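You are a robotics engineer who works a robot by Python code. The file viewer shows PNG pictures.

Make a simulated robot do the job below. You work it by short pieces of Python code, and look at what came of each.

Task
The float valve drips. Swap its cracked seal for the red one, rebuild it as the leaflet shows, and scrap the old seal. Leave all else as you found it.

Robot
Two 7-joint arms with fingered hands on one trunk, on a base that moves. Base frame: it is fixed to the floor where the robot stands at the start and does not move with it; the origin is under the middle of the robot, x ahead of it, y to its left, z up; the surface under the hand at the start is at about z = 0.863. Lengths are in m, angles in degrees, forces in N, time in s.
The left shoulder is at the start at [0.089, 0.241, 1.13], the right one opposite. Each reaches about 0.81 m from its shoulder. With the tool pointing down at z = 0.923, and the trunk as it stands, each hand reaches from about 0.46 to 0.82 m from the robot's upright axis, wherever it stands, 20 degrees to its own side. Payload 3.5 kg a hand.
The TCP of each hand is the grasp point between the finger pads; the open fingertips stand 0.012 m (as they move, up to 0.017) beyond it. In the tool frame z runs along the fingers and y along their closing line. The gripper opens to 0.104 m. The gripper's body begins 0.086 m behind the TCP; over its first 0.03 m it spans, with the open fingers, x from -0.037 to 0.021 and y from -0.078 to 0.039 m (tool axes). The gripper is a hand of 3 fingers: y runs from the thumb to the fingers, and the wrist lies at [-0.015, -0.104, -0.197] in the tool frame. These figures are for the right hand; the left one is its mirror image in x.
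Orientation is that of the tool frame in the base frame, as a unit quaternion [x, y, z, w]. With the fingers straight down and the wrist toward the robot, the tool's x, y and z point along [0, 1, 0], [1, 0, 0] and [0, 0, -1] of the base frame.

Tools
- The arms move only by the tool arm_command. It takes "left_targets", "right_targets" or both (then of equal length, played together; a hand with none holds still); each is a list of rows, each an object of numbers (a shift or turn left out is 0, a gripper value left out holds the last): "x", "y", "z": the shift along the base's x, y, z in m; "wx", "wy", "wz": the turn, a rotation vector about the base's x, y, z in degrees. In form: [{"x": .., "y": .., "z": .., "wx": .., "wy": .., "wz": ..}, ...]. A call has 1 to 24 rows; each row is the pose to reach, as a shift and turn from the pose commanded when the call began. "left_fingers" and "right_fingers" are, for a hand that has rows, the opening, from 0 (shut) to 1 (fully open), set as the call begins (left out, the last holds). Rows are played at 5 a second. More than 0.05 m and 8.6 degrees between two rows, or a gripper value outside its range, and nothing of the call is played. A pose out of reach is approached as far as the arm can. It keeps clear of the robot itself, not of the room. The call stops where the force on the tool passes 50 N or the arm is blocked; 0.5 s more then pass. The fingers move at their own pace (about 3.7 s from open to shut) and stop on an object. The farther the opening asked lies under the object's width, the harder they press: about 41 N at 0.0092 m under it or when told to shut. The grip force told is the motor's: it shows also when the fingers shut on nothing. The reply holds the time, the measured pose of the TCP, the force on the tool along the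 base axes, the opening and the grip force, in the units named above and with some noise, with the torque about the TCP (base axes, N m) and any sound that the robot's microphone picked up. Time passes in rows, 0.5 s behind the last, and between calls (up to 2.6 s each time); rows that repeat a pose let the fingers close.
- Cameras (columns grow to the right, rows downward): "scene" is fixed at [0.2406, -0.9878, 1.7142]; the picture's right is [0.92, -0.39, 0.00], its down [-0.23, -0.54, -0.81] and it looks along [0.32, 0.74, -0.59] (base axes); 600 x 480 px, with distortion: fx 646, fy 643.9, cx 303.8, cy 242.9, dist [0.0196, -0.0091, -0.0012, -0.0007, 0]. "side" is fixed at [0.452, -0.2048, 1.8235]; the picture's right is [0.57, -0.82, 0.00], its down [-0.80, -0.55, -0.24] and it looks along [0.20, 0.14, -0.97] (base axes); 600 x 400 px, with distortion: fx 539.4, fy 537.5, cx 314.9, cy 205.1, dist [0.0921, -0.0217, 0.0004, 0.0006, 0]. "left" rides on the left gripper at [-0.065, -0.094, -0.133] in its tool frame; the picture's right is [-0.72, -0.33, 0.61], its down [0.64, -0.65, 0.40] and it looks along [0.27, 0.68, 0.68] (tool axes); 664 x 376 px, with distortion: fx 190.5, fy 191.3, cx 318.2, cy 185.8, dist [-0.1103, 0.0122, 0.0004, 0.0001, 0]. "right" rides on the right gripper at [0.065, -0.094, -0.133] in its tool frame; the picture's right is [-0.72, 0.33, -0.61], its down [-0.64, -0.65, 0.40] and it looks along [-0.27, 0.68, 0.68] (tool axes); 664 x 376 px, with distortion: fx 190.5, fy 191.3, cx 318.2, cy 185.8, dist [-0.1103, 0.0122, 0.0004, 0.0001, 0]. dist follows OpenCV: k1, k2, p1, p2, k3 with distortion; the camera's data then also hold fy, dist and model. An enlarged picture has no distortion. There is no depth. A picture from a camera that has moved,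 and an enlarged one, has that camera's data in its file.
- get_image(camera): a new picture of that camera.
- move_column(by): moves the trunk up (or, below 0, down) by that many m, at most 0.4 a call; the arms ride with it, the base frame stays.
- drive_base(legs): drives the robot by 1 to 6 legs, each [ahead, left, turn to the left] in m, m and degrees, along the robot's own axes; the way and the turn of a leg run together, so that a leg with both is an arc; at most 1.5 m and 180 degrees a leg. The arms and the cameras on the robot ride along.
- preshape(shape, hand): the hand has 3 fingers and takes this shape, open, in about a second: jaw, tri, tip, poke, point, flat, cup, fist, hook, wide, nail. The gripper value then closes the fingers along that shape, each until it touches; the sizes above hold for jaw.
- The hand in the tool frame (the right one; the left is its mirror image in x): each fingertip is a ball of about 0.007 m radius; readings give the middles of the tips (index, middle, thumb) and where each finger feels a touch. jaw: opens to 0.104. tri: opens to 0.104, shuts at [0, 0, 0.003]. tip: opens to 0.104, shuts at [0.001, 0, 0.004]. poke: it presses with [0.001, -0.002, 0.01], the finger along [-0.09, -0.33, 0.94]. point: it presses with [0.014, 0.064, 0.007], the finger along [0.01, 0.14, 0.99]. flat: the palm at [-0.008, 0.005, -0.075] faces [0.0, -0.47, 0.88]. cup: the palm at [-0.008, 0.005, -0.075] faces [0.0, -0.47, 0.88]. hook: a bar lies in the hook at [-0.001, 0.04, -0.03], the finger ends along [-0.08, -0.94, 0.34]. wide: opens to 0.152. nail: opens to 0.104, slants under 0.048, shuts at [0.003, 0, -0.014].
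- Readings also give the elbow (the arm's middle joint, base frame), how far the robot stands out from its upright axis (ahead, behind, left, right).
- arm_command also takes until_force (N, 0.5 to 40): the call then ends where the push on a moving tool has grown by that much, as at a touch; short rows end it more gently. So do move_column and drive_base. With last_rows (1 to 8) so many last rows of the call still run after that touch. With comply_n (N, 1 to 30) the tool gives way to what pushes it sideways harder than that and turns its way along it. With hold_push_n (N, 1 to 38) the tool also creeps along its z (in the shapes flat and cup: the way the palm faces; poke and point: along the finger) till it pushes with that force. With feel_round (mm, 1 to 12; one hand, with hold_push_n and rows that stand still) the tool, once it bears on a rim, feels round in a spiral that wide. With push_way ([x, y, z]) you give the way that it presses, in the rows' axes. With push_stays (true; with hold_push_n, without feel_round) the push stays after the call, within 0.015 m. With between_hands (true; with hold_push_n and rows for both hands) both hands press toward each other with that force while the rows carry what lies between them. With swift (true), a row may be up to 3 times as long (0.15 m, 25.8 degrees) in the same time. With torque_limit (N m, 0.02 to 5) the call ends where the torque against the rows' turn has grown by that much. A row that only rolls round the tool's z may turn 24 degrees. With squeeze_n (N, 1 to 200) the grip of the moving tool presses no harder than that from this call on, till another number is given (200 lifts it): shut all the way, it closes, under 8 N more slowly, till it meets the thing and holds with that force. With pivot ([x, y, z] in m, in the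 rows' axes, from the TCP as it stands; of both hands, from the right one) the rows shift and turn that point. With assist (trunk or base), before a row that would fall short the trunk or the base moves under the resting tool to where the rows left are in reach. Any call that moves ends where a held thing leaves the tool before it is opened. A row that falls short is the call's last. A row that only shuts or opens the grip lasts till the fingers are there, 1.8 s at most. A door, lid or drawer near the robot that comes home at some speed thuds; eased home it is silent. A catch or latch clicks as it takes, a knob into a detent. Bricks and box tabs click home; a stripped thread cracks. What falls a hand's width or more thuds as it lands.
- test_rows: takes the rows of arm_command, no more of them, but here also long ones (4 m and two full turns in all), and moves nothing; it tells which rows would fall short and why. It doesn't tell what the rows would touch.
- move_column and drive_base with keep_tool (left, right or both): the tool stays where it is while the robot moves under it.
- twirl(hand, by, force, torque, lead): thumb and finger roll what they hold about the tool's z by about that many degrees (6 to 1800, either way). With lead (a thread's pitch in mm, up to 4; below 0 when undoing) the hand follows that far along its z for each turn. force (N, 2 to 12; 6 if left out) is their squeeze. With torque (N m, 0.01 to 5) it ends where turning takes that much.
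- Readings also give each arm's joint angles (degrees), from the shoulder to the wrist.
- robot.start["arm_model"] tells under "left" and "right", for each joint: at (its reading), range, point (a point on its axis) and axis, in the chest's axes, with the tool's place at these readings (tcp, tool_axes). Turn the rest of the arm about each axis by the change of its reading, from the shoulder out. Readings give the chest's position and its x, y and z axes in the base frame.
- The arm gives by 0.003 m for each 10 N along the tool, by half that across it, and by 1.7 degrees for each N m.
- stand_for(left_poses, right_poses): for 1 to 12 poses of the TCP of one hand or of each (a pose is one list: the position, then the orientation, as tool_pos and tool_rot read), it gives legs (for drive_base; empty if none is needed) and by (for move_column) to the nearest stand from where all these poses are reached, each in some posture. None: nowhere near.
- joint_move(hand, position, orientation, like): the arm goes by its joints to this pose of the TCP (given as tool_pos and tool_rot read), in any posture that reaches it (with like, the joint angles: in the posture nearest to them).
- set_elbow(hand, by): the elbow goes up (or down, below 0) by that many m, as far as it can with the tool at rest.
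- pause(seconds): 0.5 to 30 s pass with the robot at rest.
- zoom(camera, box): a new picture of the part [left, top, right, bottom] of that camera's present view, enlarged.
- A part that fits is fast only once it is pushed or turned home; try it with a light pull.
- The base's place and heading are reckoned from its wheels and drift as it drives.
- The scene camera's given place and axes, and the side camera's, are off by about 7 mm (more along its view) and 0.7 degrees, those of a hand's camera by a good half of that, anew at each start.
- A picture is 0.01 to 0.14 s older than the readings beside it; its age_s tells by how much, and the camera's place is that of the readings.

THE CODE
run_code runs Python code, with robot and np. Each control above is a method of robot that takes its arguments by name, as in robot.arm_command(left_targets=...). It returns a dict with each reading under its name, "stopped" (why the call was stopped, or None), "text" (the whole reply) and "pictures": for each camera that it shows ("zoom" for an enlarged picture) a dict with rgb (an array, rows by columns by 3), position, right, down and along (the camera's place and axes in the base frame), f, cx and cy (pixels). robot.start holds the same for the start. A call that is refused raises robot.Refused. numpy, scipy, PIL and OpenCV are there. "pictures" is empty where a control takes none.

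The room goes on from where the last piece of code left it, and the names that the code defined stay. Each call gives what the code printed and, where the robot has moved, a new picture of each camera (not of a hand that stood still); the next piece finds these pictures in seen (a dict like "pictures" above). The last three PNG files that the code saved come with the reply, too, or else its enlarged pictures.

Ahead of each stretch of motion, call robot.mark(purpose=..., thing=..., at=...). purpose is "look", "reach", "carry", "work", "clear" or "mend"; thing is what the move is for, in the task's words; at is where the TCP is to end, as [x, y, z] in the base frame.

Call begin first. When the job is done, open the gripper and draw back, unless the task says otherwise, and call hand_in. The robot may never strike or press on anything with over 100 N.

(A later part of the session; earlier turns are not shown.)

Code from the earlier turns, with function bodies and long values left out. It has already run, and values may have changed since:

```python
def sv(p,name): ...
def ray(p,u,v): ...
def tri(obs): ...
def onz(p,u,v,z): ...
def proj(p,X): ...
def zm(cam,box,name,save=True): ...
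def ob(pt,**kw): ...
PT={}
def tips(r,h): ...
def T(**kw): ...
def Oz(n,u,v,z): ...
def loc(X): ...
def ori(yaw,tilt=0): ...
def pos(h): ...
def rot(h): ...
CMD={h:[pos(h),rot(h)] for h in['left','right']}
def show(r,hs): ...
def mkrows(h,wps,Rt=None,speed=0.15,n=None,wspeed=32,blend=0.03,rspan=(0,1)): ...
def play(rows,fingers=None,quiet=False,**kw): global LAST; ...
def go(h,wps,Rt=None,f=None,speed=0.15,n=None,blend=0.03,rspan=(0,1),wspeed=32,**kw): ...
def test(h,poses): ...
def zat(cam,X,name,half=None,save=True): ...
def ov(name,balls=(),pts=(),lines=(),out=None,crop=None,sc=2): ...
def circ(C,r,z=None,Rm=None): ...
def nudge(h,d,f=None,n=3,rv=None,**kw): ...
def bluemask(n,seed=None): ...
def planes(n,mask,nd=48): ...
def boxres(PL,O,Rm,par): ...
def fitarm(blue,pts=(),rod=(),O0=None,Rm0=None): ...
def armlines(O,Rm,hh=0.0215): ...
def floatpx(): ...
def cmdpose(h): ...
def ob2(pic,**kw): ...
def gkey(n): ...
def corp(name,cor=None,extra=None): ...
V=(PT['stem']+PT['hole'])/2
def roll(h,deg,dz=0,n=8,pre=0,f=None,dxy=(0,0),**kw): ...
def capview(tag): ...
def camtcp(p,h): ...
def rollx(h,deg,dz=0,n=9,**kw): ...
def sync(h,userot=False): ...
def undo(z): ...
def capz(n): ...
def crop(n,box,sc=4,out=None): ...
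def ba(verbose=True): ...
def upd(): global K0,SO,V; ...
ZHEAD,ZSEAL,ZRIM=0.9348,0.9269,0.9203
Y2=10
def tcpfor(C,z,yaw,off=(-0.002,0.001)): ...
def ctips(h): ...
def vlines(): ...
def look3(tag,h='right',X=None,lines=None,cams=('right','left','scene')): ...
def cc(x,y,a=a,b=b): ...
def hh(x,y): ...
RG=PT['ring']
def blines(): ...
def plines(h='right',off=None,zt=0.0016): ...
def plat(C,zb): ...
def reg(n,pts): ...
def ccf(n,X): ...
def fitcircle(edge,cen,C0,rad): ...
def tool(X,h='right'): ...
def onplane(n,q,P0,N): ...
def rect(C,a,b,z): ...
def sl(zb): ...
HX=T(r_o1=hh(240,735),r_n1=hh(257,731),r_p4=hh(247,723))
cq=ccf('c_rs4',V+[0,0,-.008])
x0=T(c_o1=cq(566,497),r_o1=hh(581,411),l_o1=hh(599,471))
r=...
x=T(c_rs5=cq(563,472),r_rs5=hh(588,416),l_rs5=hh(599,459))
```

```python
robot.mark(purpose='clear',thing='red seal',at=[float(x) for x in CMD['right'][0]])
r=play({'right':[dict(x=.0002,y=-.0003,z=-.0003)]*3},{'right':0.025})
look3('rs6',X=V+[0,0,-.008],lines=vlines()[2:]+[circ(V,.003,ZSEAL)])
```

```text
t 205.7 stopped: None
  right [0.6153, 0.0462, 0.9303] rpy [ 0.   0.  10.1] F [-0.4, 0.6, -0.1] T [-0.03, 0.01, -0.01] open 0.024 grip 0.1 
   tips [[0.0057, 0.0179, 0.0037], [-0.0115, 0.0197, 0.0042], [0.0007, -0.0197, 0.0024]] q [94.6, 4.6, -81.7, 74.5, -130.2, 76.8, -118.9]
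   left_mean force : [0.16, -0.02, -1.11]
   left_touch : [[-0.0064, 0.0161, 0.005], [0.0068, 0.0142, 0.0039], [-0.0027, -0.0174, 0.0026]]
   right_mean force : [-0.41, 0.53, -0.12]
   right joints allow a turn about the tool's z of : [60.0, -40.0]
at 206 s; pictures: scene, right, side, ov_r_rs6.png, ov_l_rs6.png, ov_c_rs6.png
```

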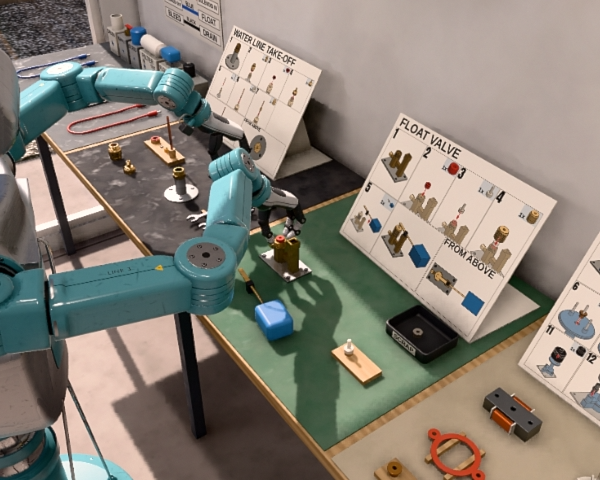

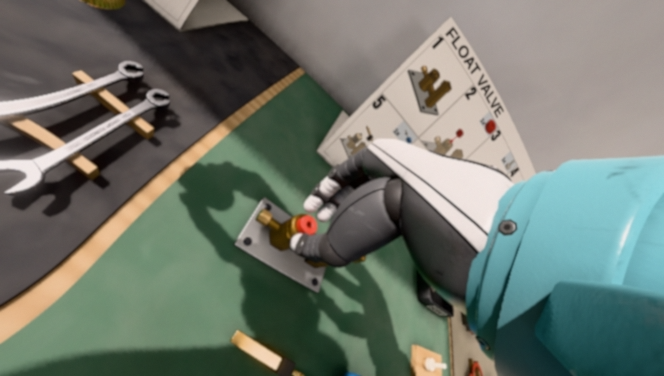

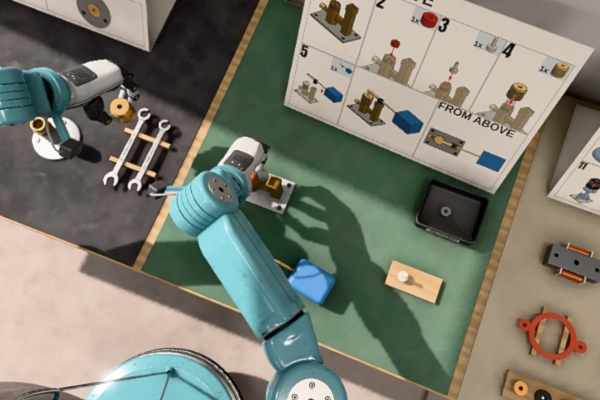

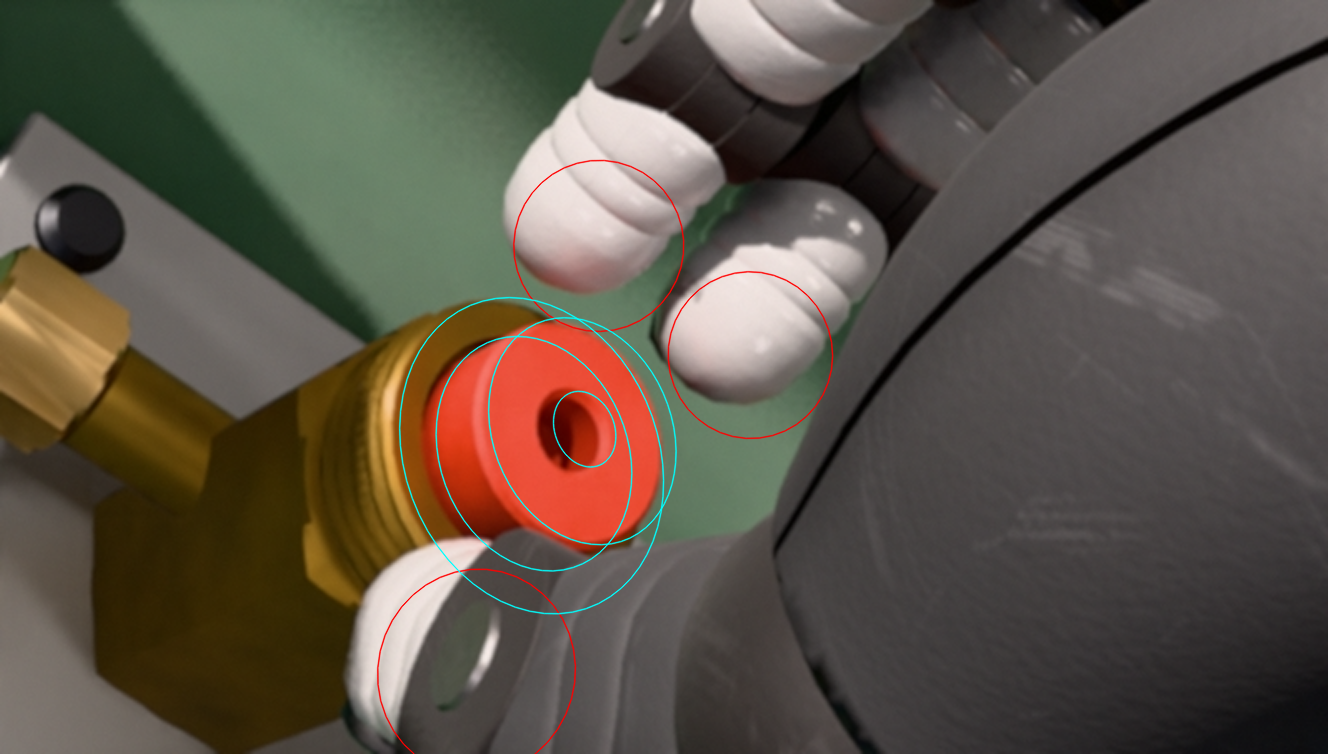

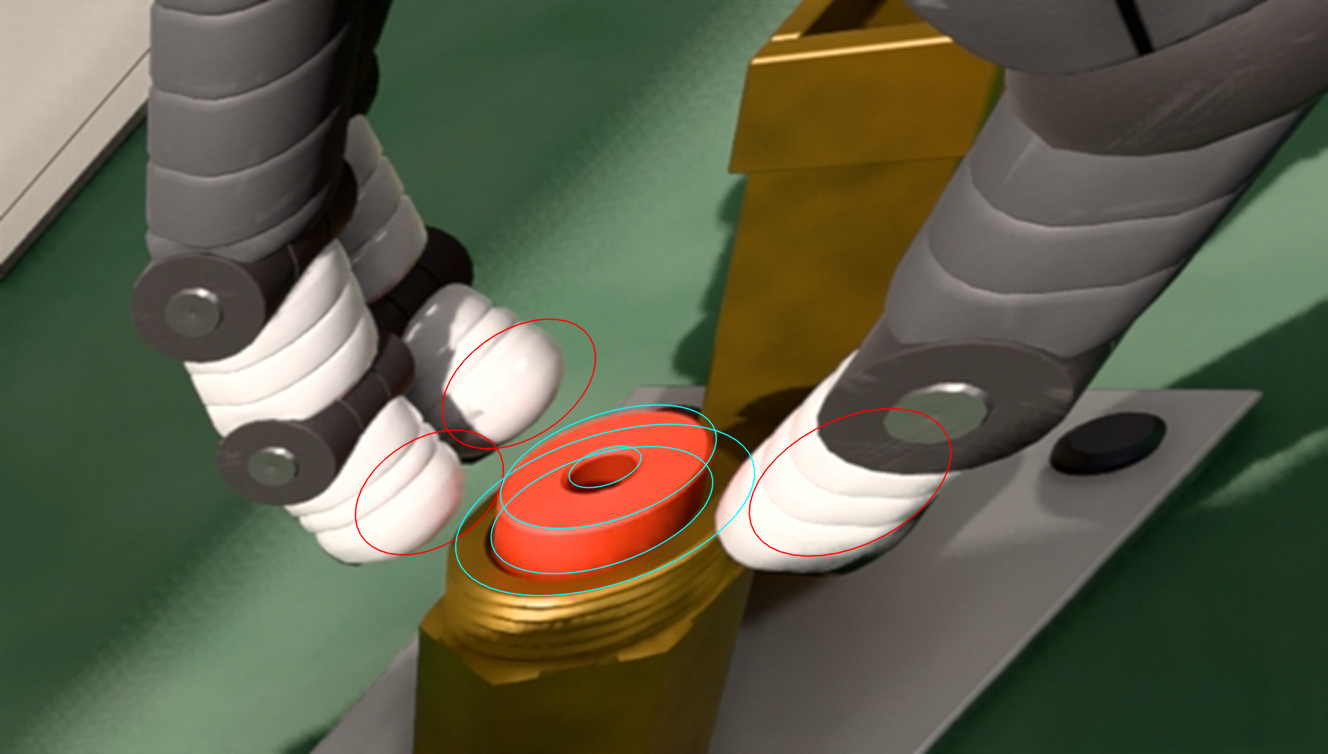

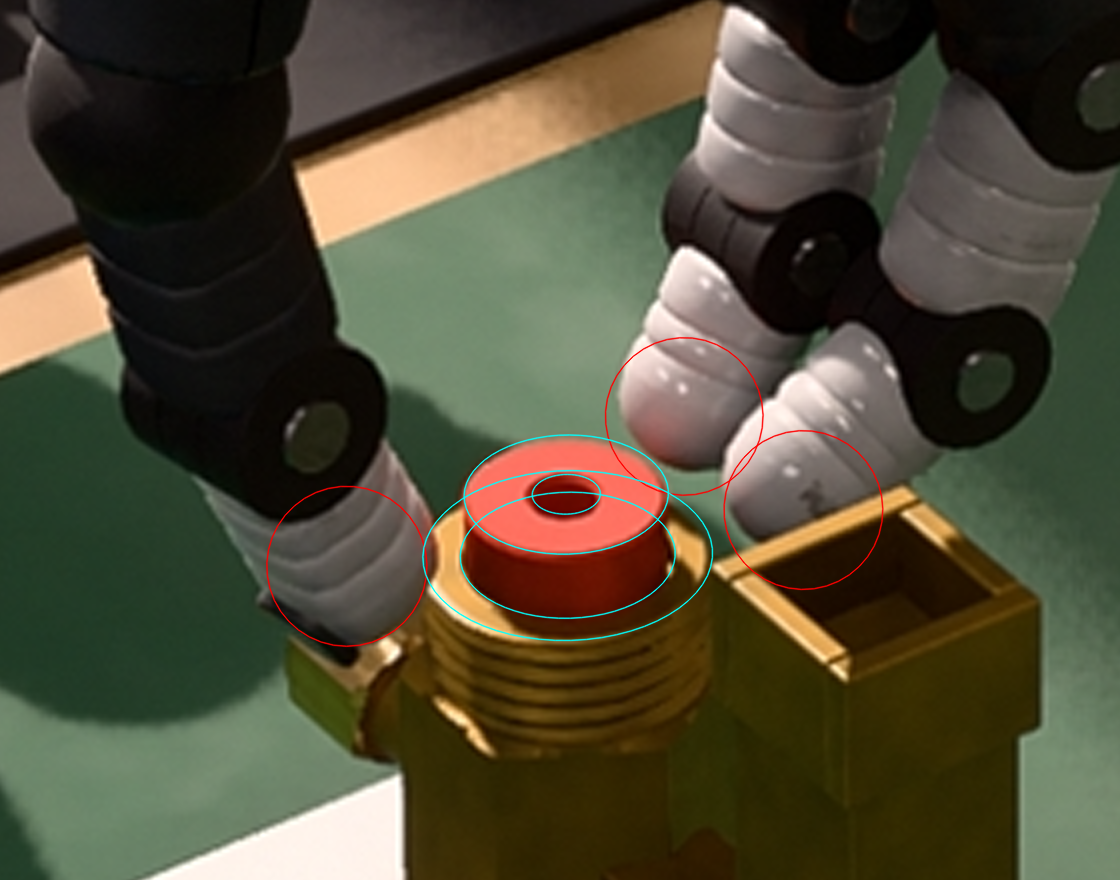

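```python
zm('side',[360,245,460,312],'s_b5',False);zm('scene',[305,315,405,395],'c_b5',False)
PLP=RG+[0.0002,-0.0006,0]
ov('s_b5',lines=plat(PLP,RG[2]),crop=[190,120,390,270],sc=5)
G=tcpfor(PLP,0.8898,Y2,(-0.0016,0.001))+[-0.0002,-0.0012,0]
robot.mark(purpose='reach',thing='plunger',at=[float(x) for x in G])
c=CMD['right'][0]
r=go('right',[c+[0,0,0.055],[G[0],G[1],0.96],G],ori(Y2),f=0.027,speed=0.15,blend=0.03)
look3('q1',X=RG+[0,0,.012],lines=plat(PLP,RG[2]),cams=('right','scene'))
```

```text
t 210.0 stopped: None
  right [0.6255, -0.2661, 0.8889] rpy [ 0.   0.  10.1] F [-0.1, 0.5, -0.4] T [-0.01, -0.02, 0.0] open 0.026 grip 0.1 
   tips [[0.006, 0.0204, 0.0038], [-0.0107, 0.0211, 0.004], [0.0, -0.0219, 0.0034]] q [85.9, 50.9, -77.0, 92.0, -119.6, 60.1, -144.9]
   left_touch : [[-0.0039, 0.0163, 0.0044], [0.0078, 0.0133, 0.004], [-0.0021, -0.0172, 0.0035]]
   right joints allow a turn about the tool's z of : [130.0, -10.0]
at 210 s; pictures: scene, right, side, ov_s_b5.png, ov_r_q1.png, ov_c_q1.png
```

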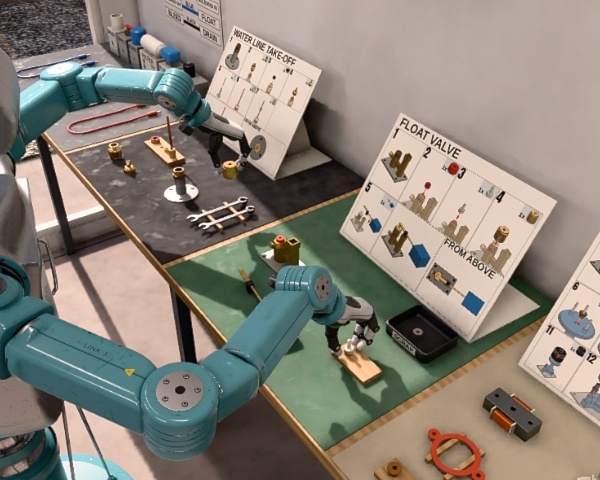

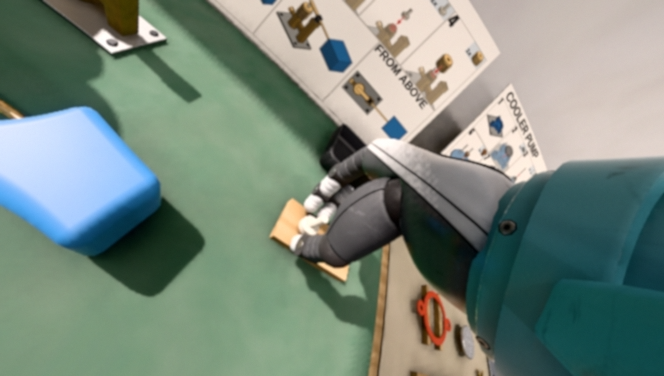

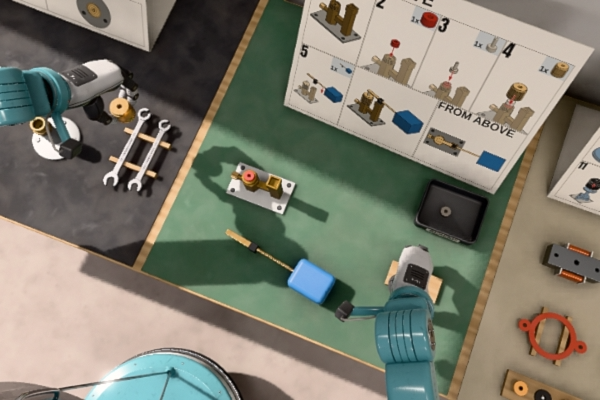

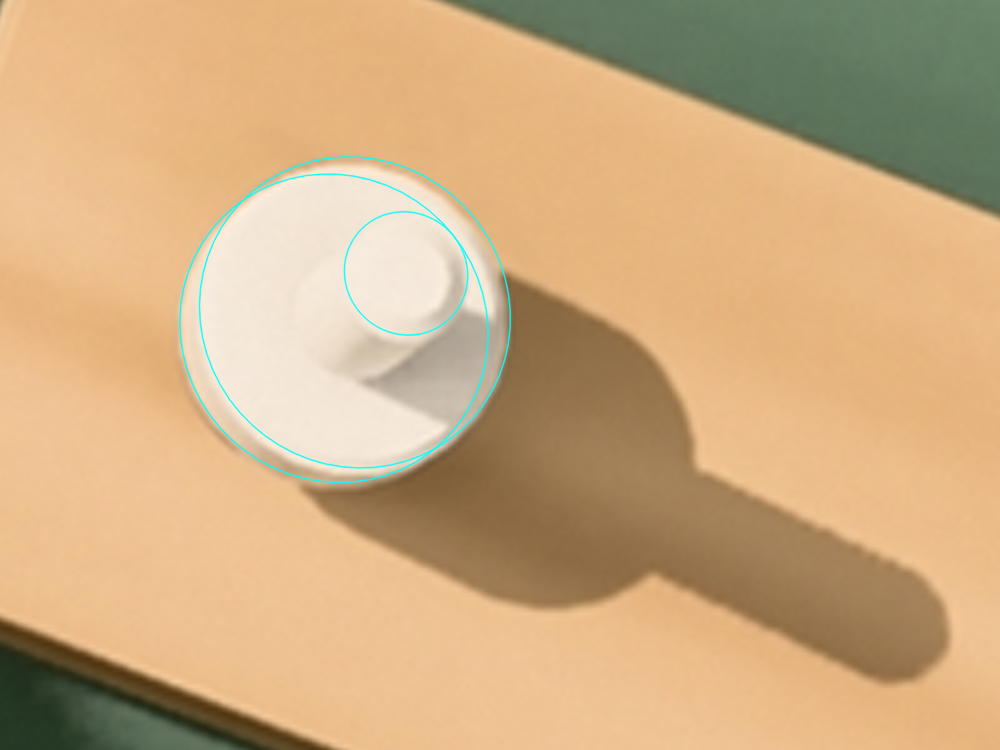

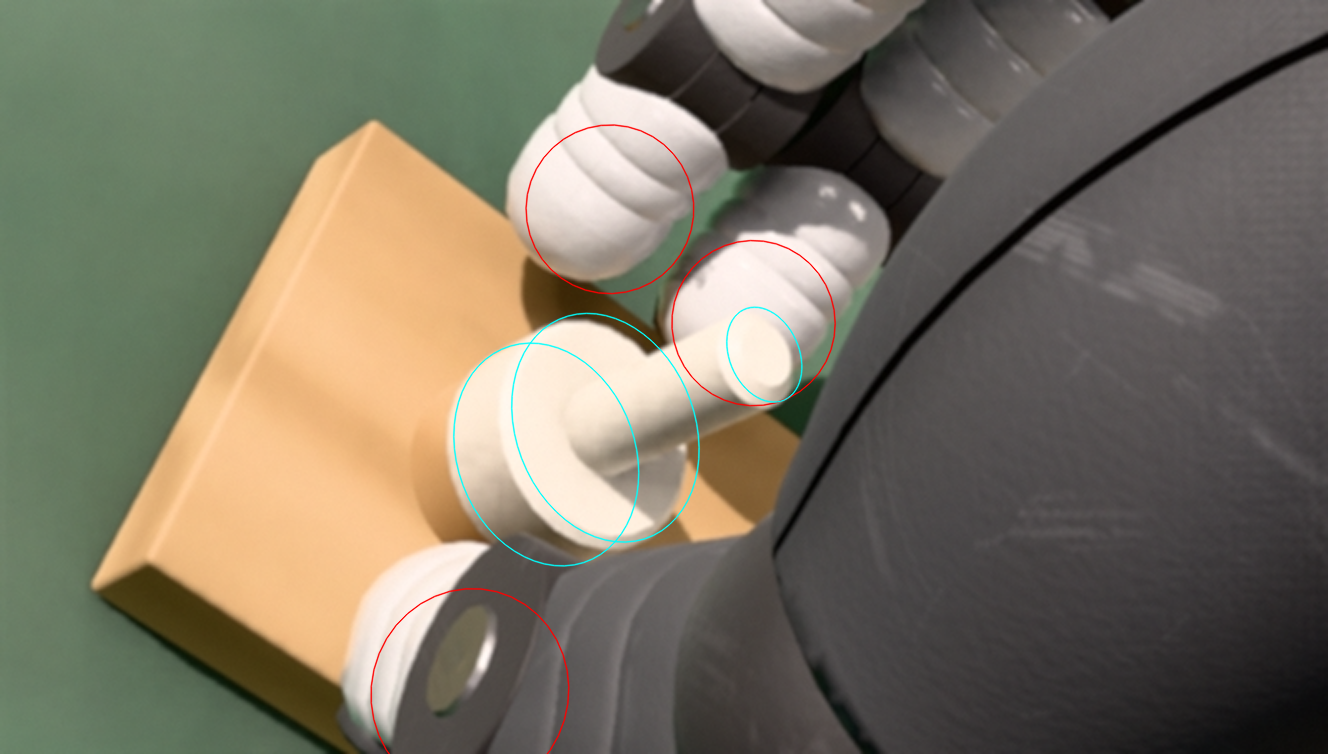

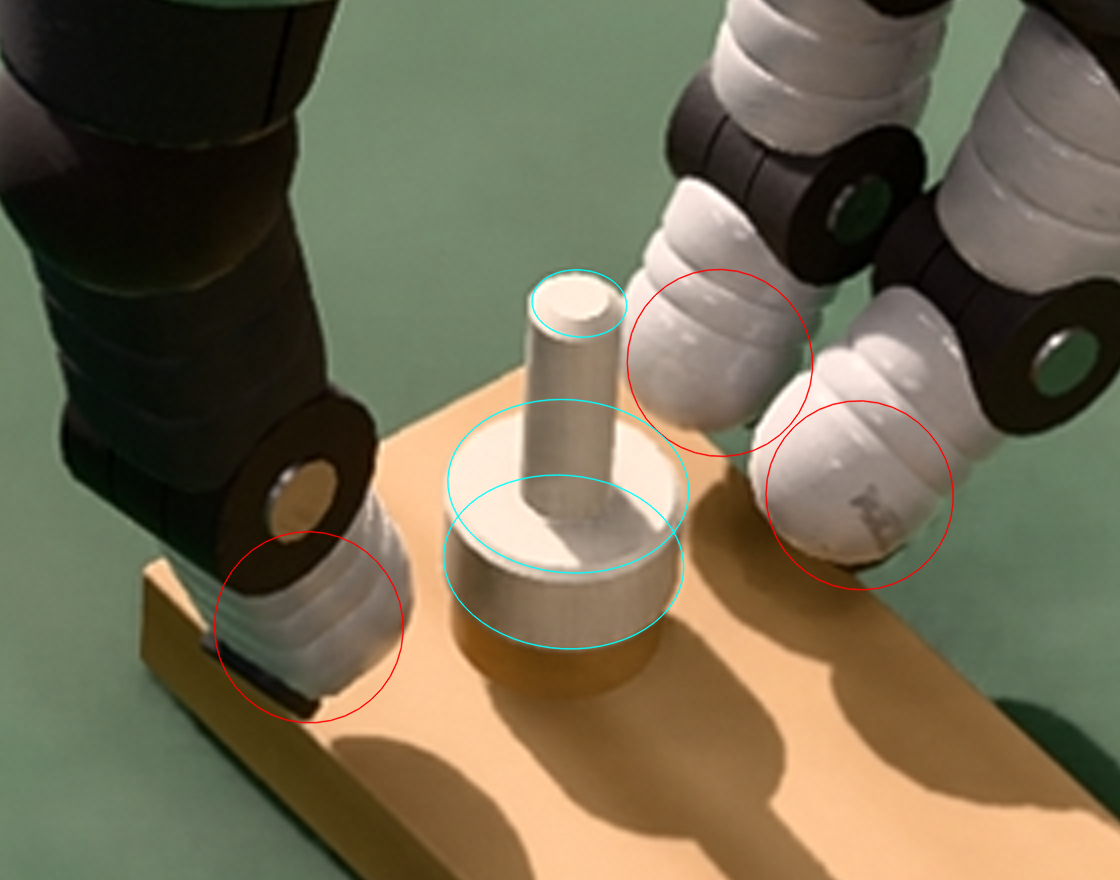

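```python
r=play({'right':[dict(x=-.0002,y=-.0008,z=-.001)]*5},{'right':0},squeeze_n=5)
t=r.get('right_touch')
if t and all(x is not None and x[2]<0.0055 for x in t):
    robot.mark(purpose='carry',thing='plunger',at=[float(V[0]),float(V[1]),0.936])
    r=nudge('right',[0,0,0.018],n=5)
look3('q2',X=RG+[0,0,.02],lines=blines()[:2],cams=('right','scene'))
```

```text
t 211.4 stopped: None
  right [0.6266, -0.2671, 0.8888] rpy [ 0.   0.  10.1] F [-0.7, 0.3, 0.2] T [0.03, 0.02, -0.02] open 0.0112 grip 3.3 
   tips [[0.0069, 0.0124, 0.0049], [-0.0111, 0.0141, 0.004], [-0.0001, -0.0139, 0.0033]] q [85.8, 50.9, -77.0, 92.0, -119.7, 59.9, -144.9]
   left_mean force : [0.2, 0.1, -1.42]
   left_touch : [[-0.0055, 0.0164, 0.0038], [0.0078, 0.0155, 0.0036], [-0.0001, -0.0162, 0.0025]]
   right_mean force : [0.42, 0.78, 0.2]
   right_touch : [[0.0023, 0.0084, 0.0054], [-0.007, 0.0095, 0.003], [-0.0026, -0.0082, 0.0025]]
   right joints allow a turn about the tool's z of : [130.0, -10.0]
t 212.9 stopped: None
  right [0.6258, -0.2673, 0.9075] rpy [ 0.   0.  10.1] F [0.1, -0.2, 0.1] T [-0.01, 0.01, 0.01] open 0.0122 grip 3.9 
   tips [[0.0069, 0.0124, 0.0049], [-0.0112, 0.0132, 0.0026], [-0.0001, -0.0139, 0.0033]] q [87.6, 51.1, -76.2, 92.5, -118.1, 62.0, -145.6]
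   left_touch : [[-0.0053, 0.0157, 0.0048], [0.0078, 0.0146, 0.0041], [-0.0013, -0.0173, 0.0032]]
   right_touch : [[0.0022, 0.0079, 0.0032], [-0.0065, 0.0095, 0.0026], [-0.0014, -0.0074, 0.0026]]
   right joints allow a turn about the tool's z of : [120.0, -10.0]
at 213 s; pictures: scene, right, side, ov_r_q2.png, ov_c_q2.png
```

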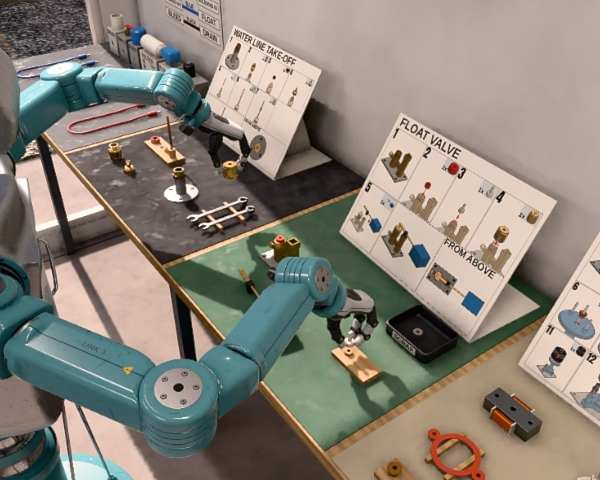

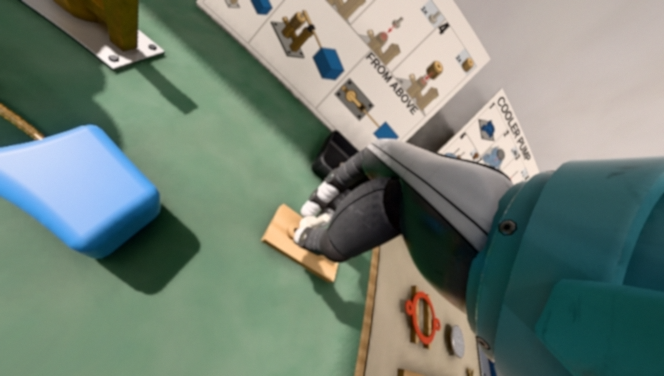

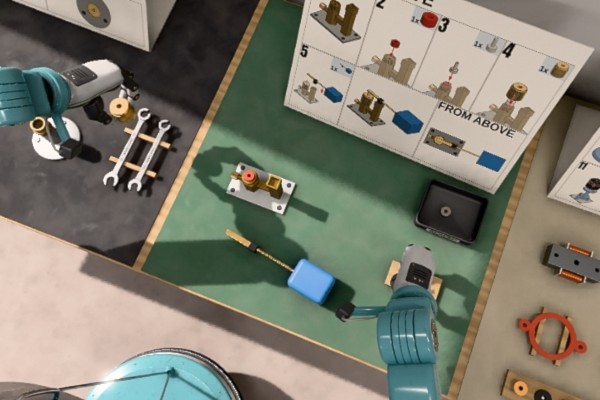

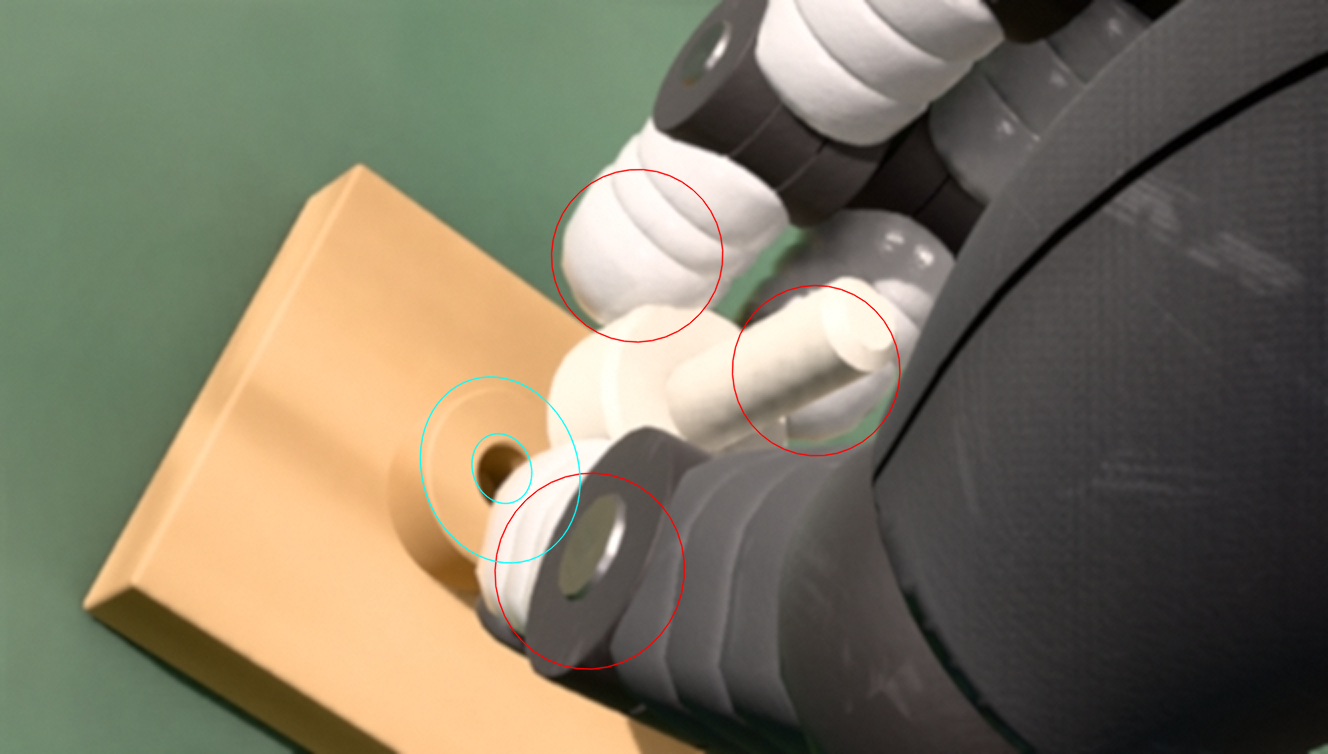

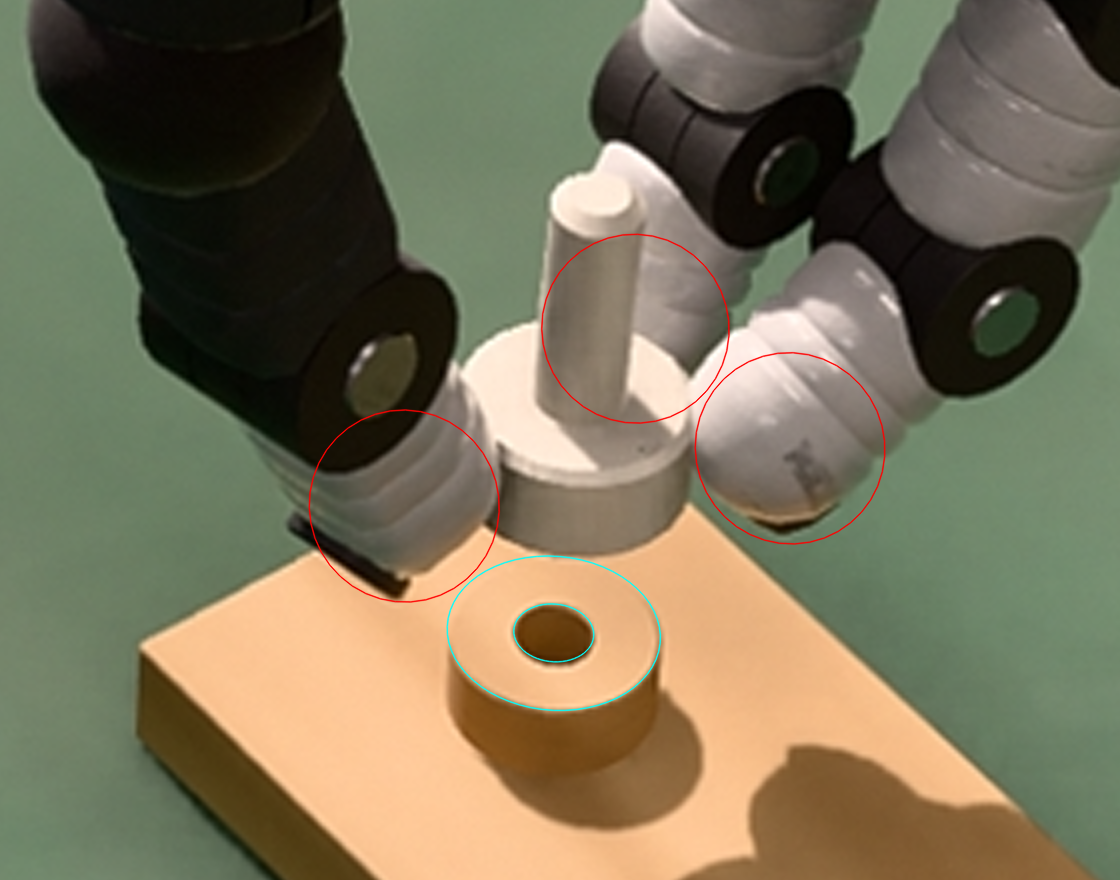

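```python
G=tcpfor(V,0.9438,Y2,(-0.0022,0.001))+[-0.0009,-0.0011,0]
c=CMD['right'][0]
r=go('right',[c+[0,0,0.07],[G[0],G[1],0.99],G],ori(Y2),speed=0.135,blend=0.03)
look3('q3',X=V+[0,0,-.002],lines=vlines()[2:]+plat(V,.9345))
```

```text
t 217.1 stopped: None
  right [0.6158, 0.0477, 0.9439] rpy [ 0.   0.  10.1] F [0.2, 0.1, 0.3] T [-0.04, 0.0, 0.01] open 0.0108 grip 4.5 
   tips [[0.0062, 0.0117, 0.0045], [-0.0112, 0.0132, 0.0026], [-0.0001, -0.0139, 0.0033]] q [97.2, 4.3, -82.5, 74.1, -127.7, 77.0, -118.8]
   left_touch : [[-0.005, 0.0161, 0.004], [0.0082, 0.014, 0.0037], [-0.0012, -0.0158, 0.0029]]
   right_touch : [[0.0043, 0.0079, 0.0038], [-0.0066, 0.0094, 0.0035], [-0.0009, -0.0083, 0.0029]]
   right joints allow a turn about the tool's z of : [60.0, -40.0]
at 217 s; pictures: scene, right, side, ov_r_q3.png, ov_l_q3.png, ov_c_q3.png
```

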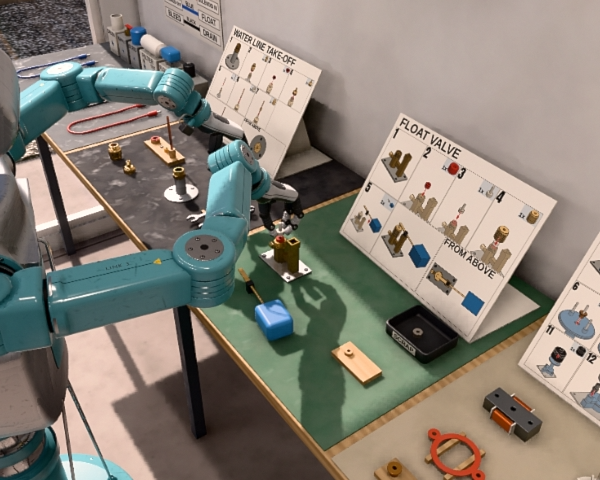

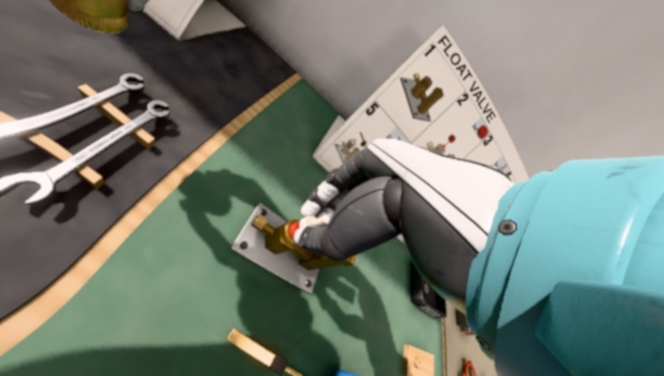

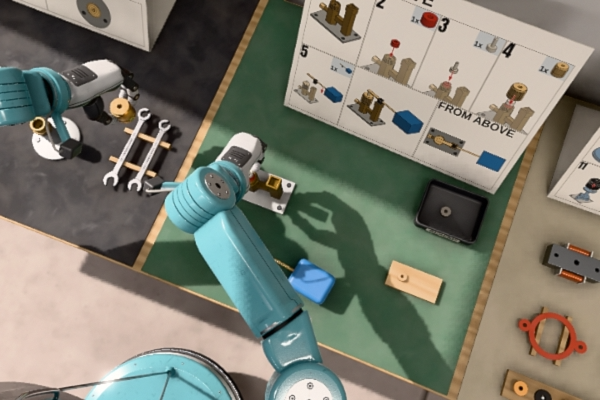

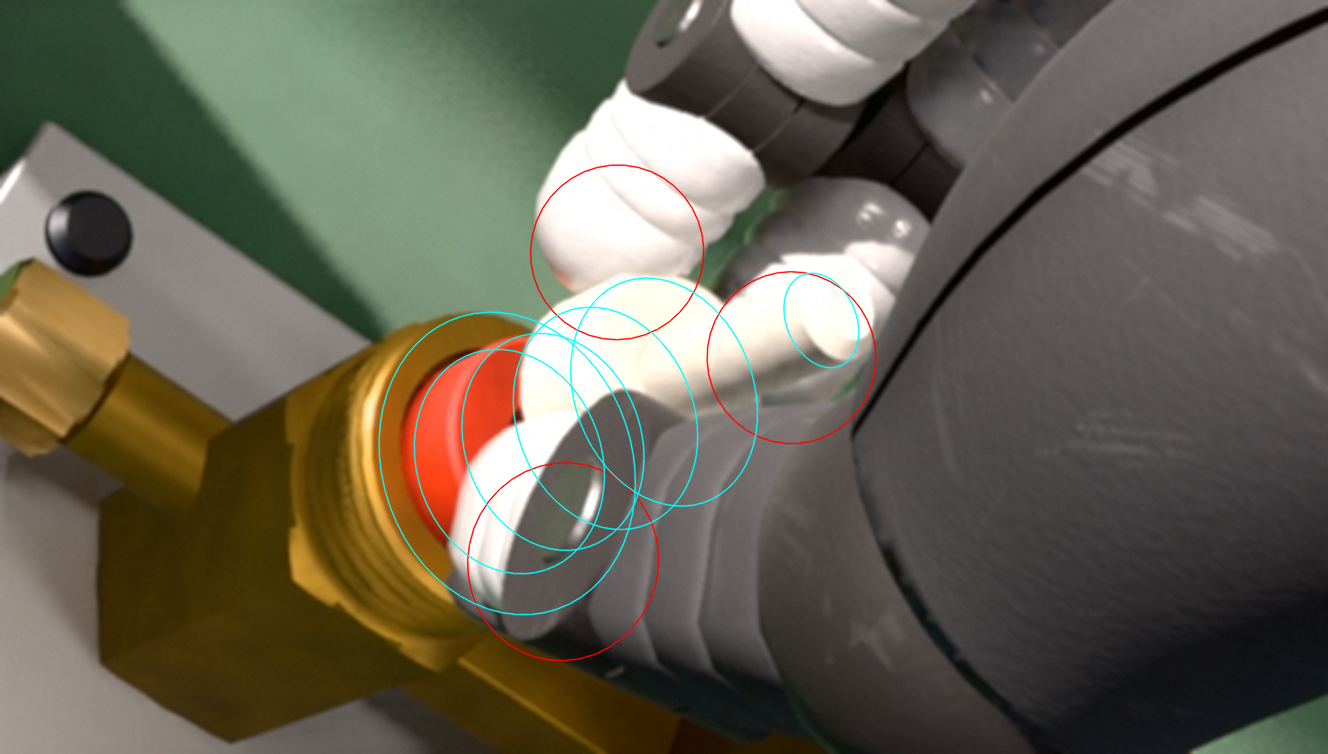

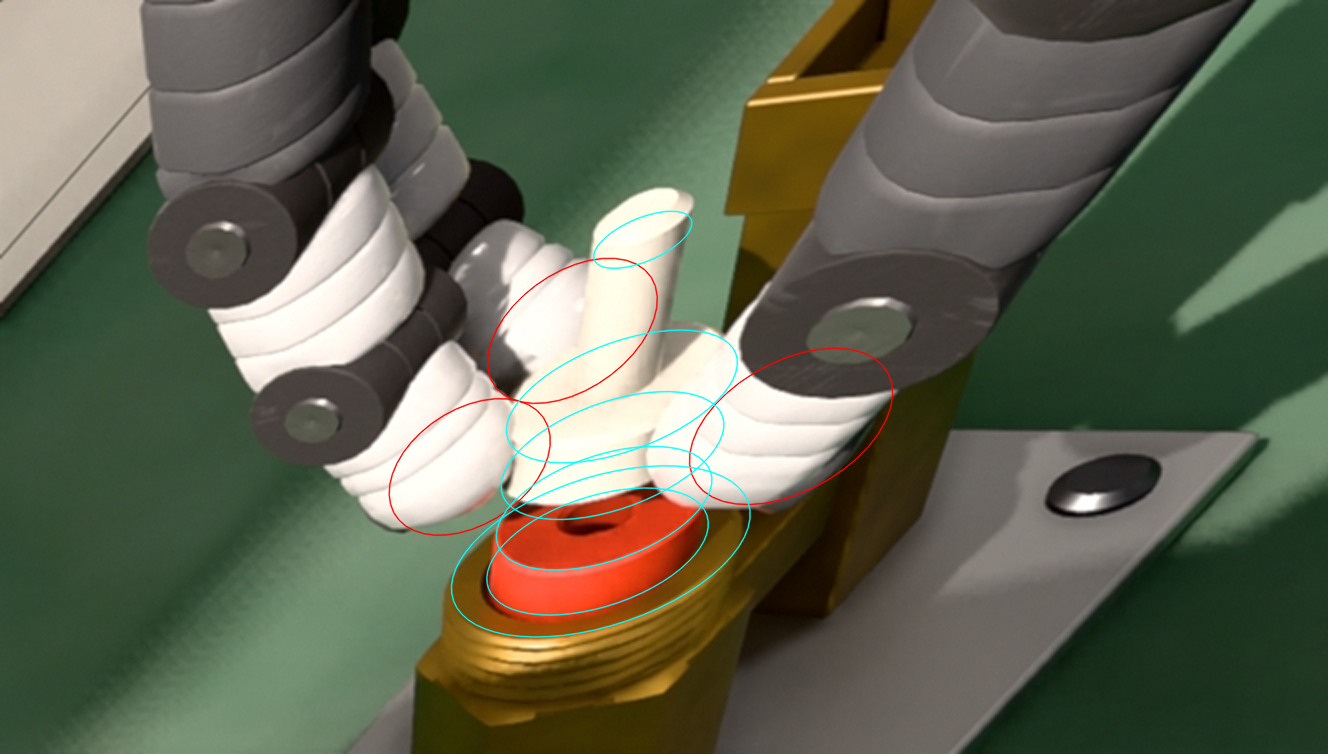

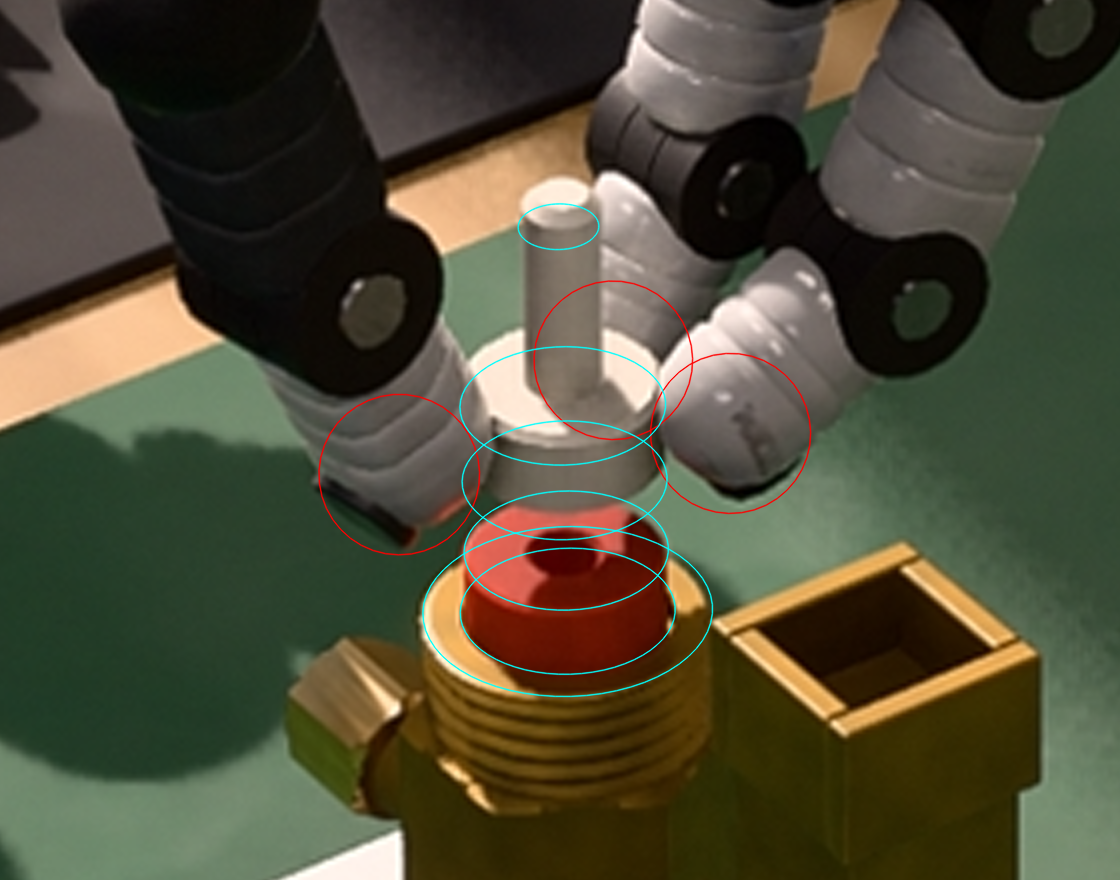

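```python
reg('r_q3',[('sc4',hh(92,229)),('p4',hh(47,121)),('hx2',hh(290,529))])
reg('l_q3',[('sc2',hh(1105,480)),('p2',hh(1257,433)),('so4',hh(748,103)),('sealtop',hh(595,513))])
cq=ccf('c_q3',V+[0,0,-.002])
xt=T(c_q3=cq(562,194),r_q3=hh(842,313),l_q3=hh(645,215));xb=T(c_q3=cq(565,383),r_q3=hh(678,373),l_q3=hh(617,372))
print(xt,xb,(xt[0]-PT['stem'])*1000,(xb[0]-[V[0],V[1],ZHEAD])*1000)
for n in['r_q3','l_q3']: ov(n,lines=vlines()[2:3]+plat(V,.9375),crop=[180,80,460,330],sc=4)
ov('c_q3',lines=vlines()[2:3]+plat(V,.9375),crop=[230,150,370,310],sc=6)
```

```text
reg r_q3 [0.5 0.4 0.1] [-0.01  0.09  0.06] [-0.6  0.1  0.8 -0.2 -0.1  0.1]
reg l_q3 [-0.2  0.1 -0.5] [ 0.11 -0.03  0.03] [ 0.3 -0.6 -0.3  0.5  0.3 -0.3 -0.2  0.4]
(array([0.6172, 0.0452, 0.9647]), [0.5, 0.5, 0.2]) (array([0.6176, 0.0453, 0.9453]), [0.3, 0.4, 0.5]) [ 0.0032 -0.474  10.3113] [ 0.2917 -0.3011 10.4975]
at 217 s; pictures: ov_r_q3.png, ov_l_q3.png, ov_c_q3.png
```

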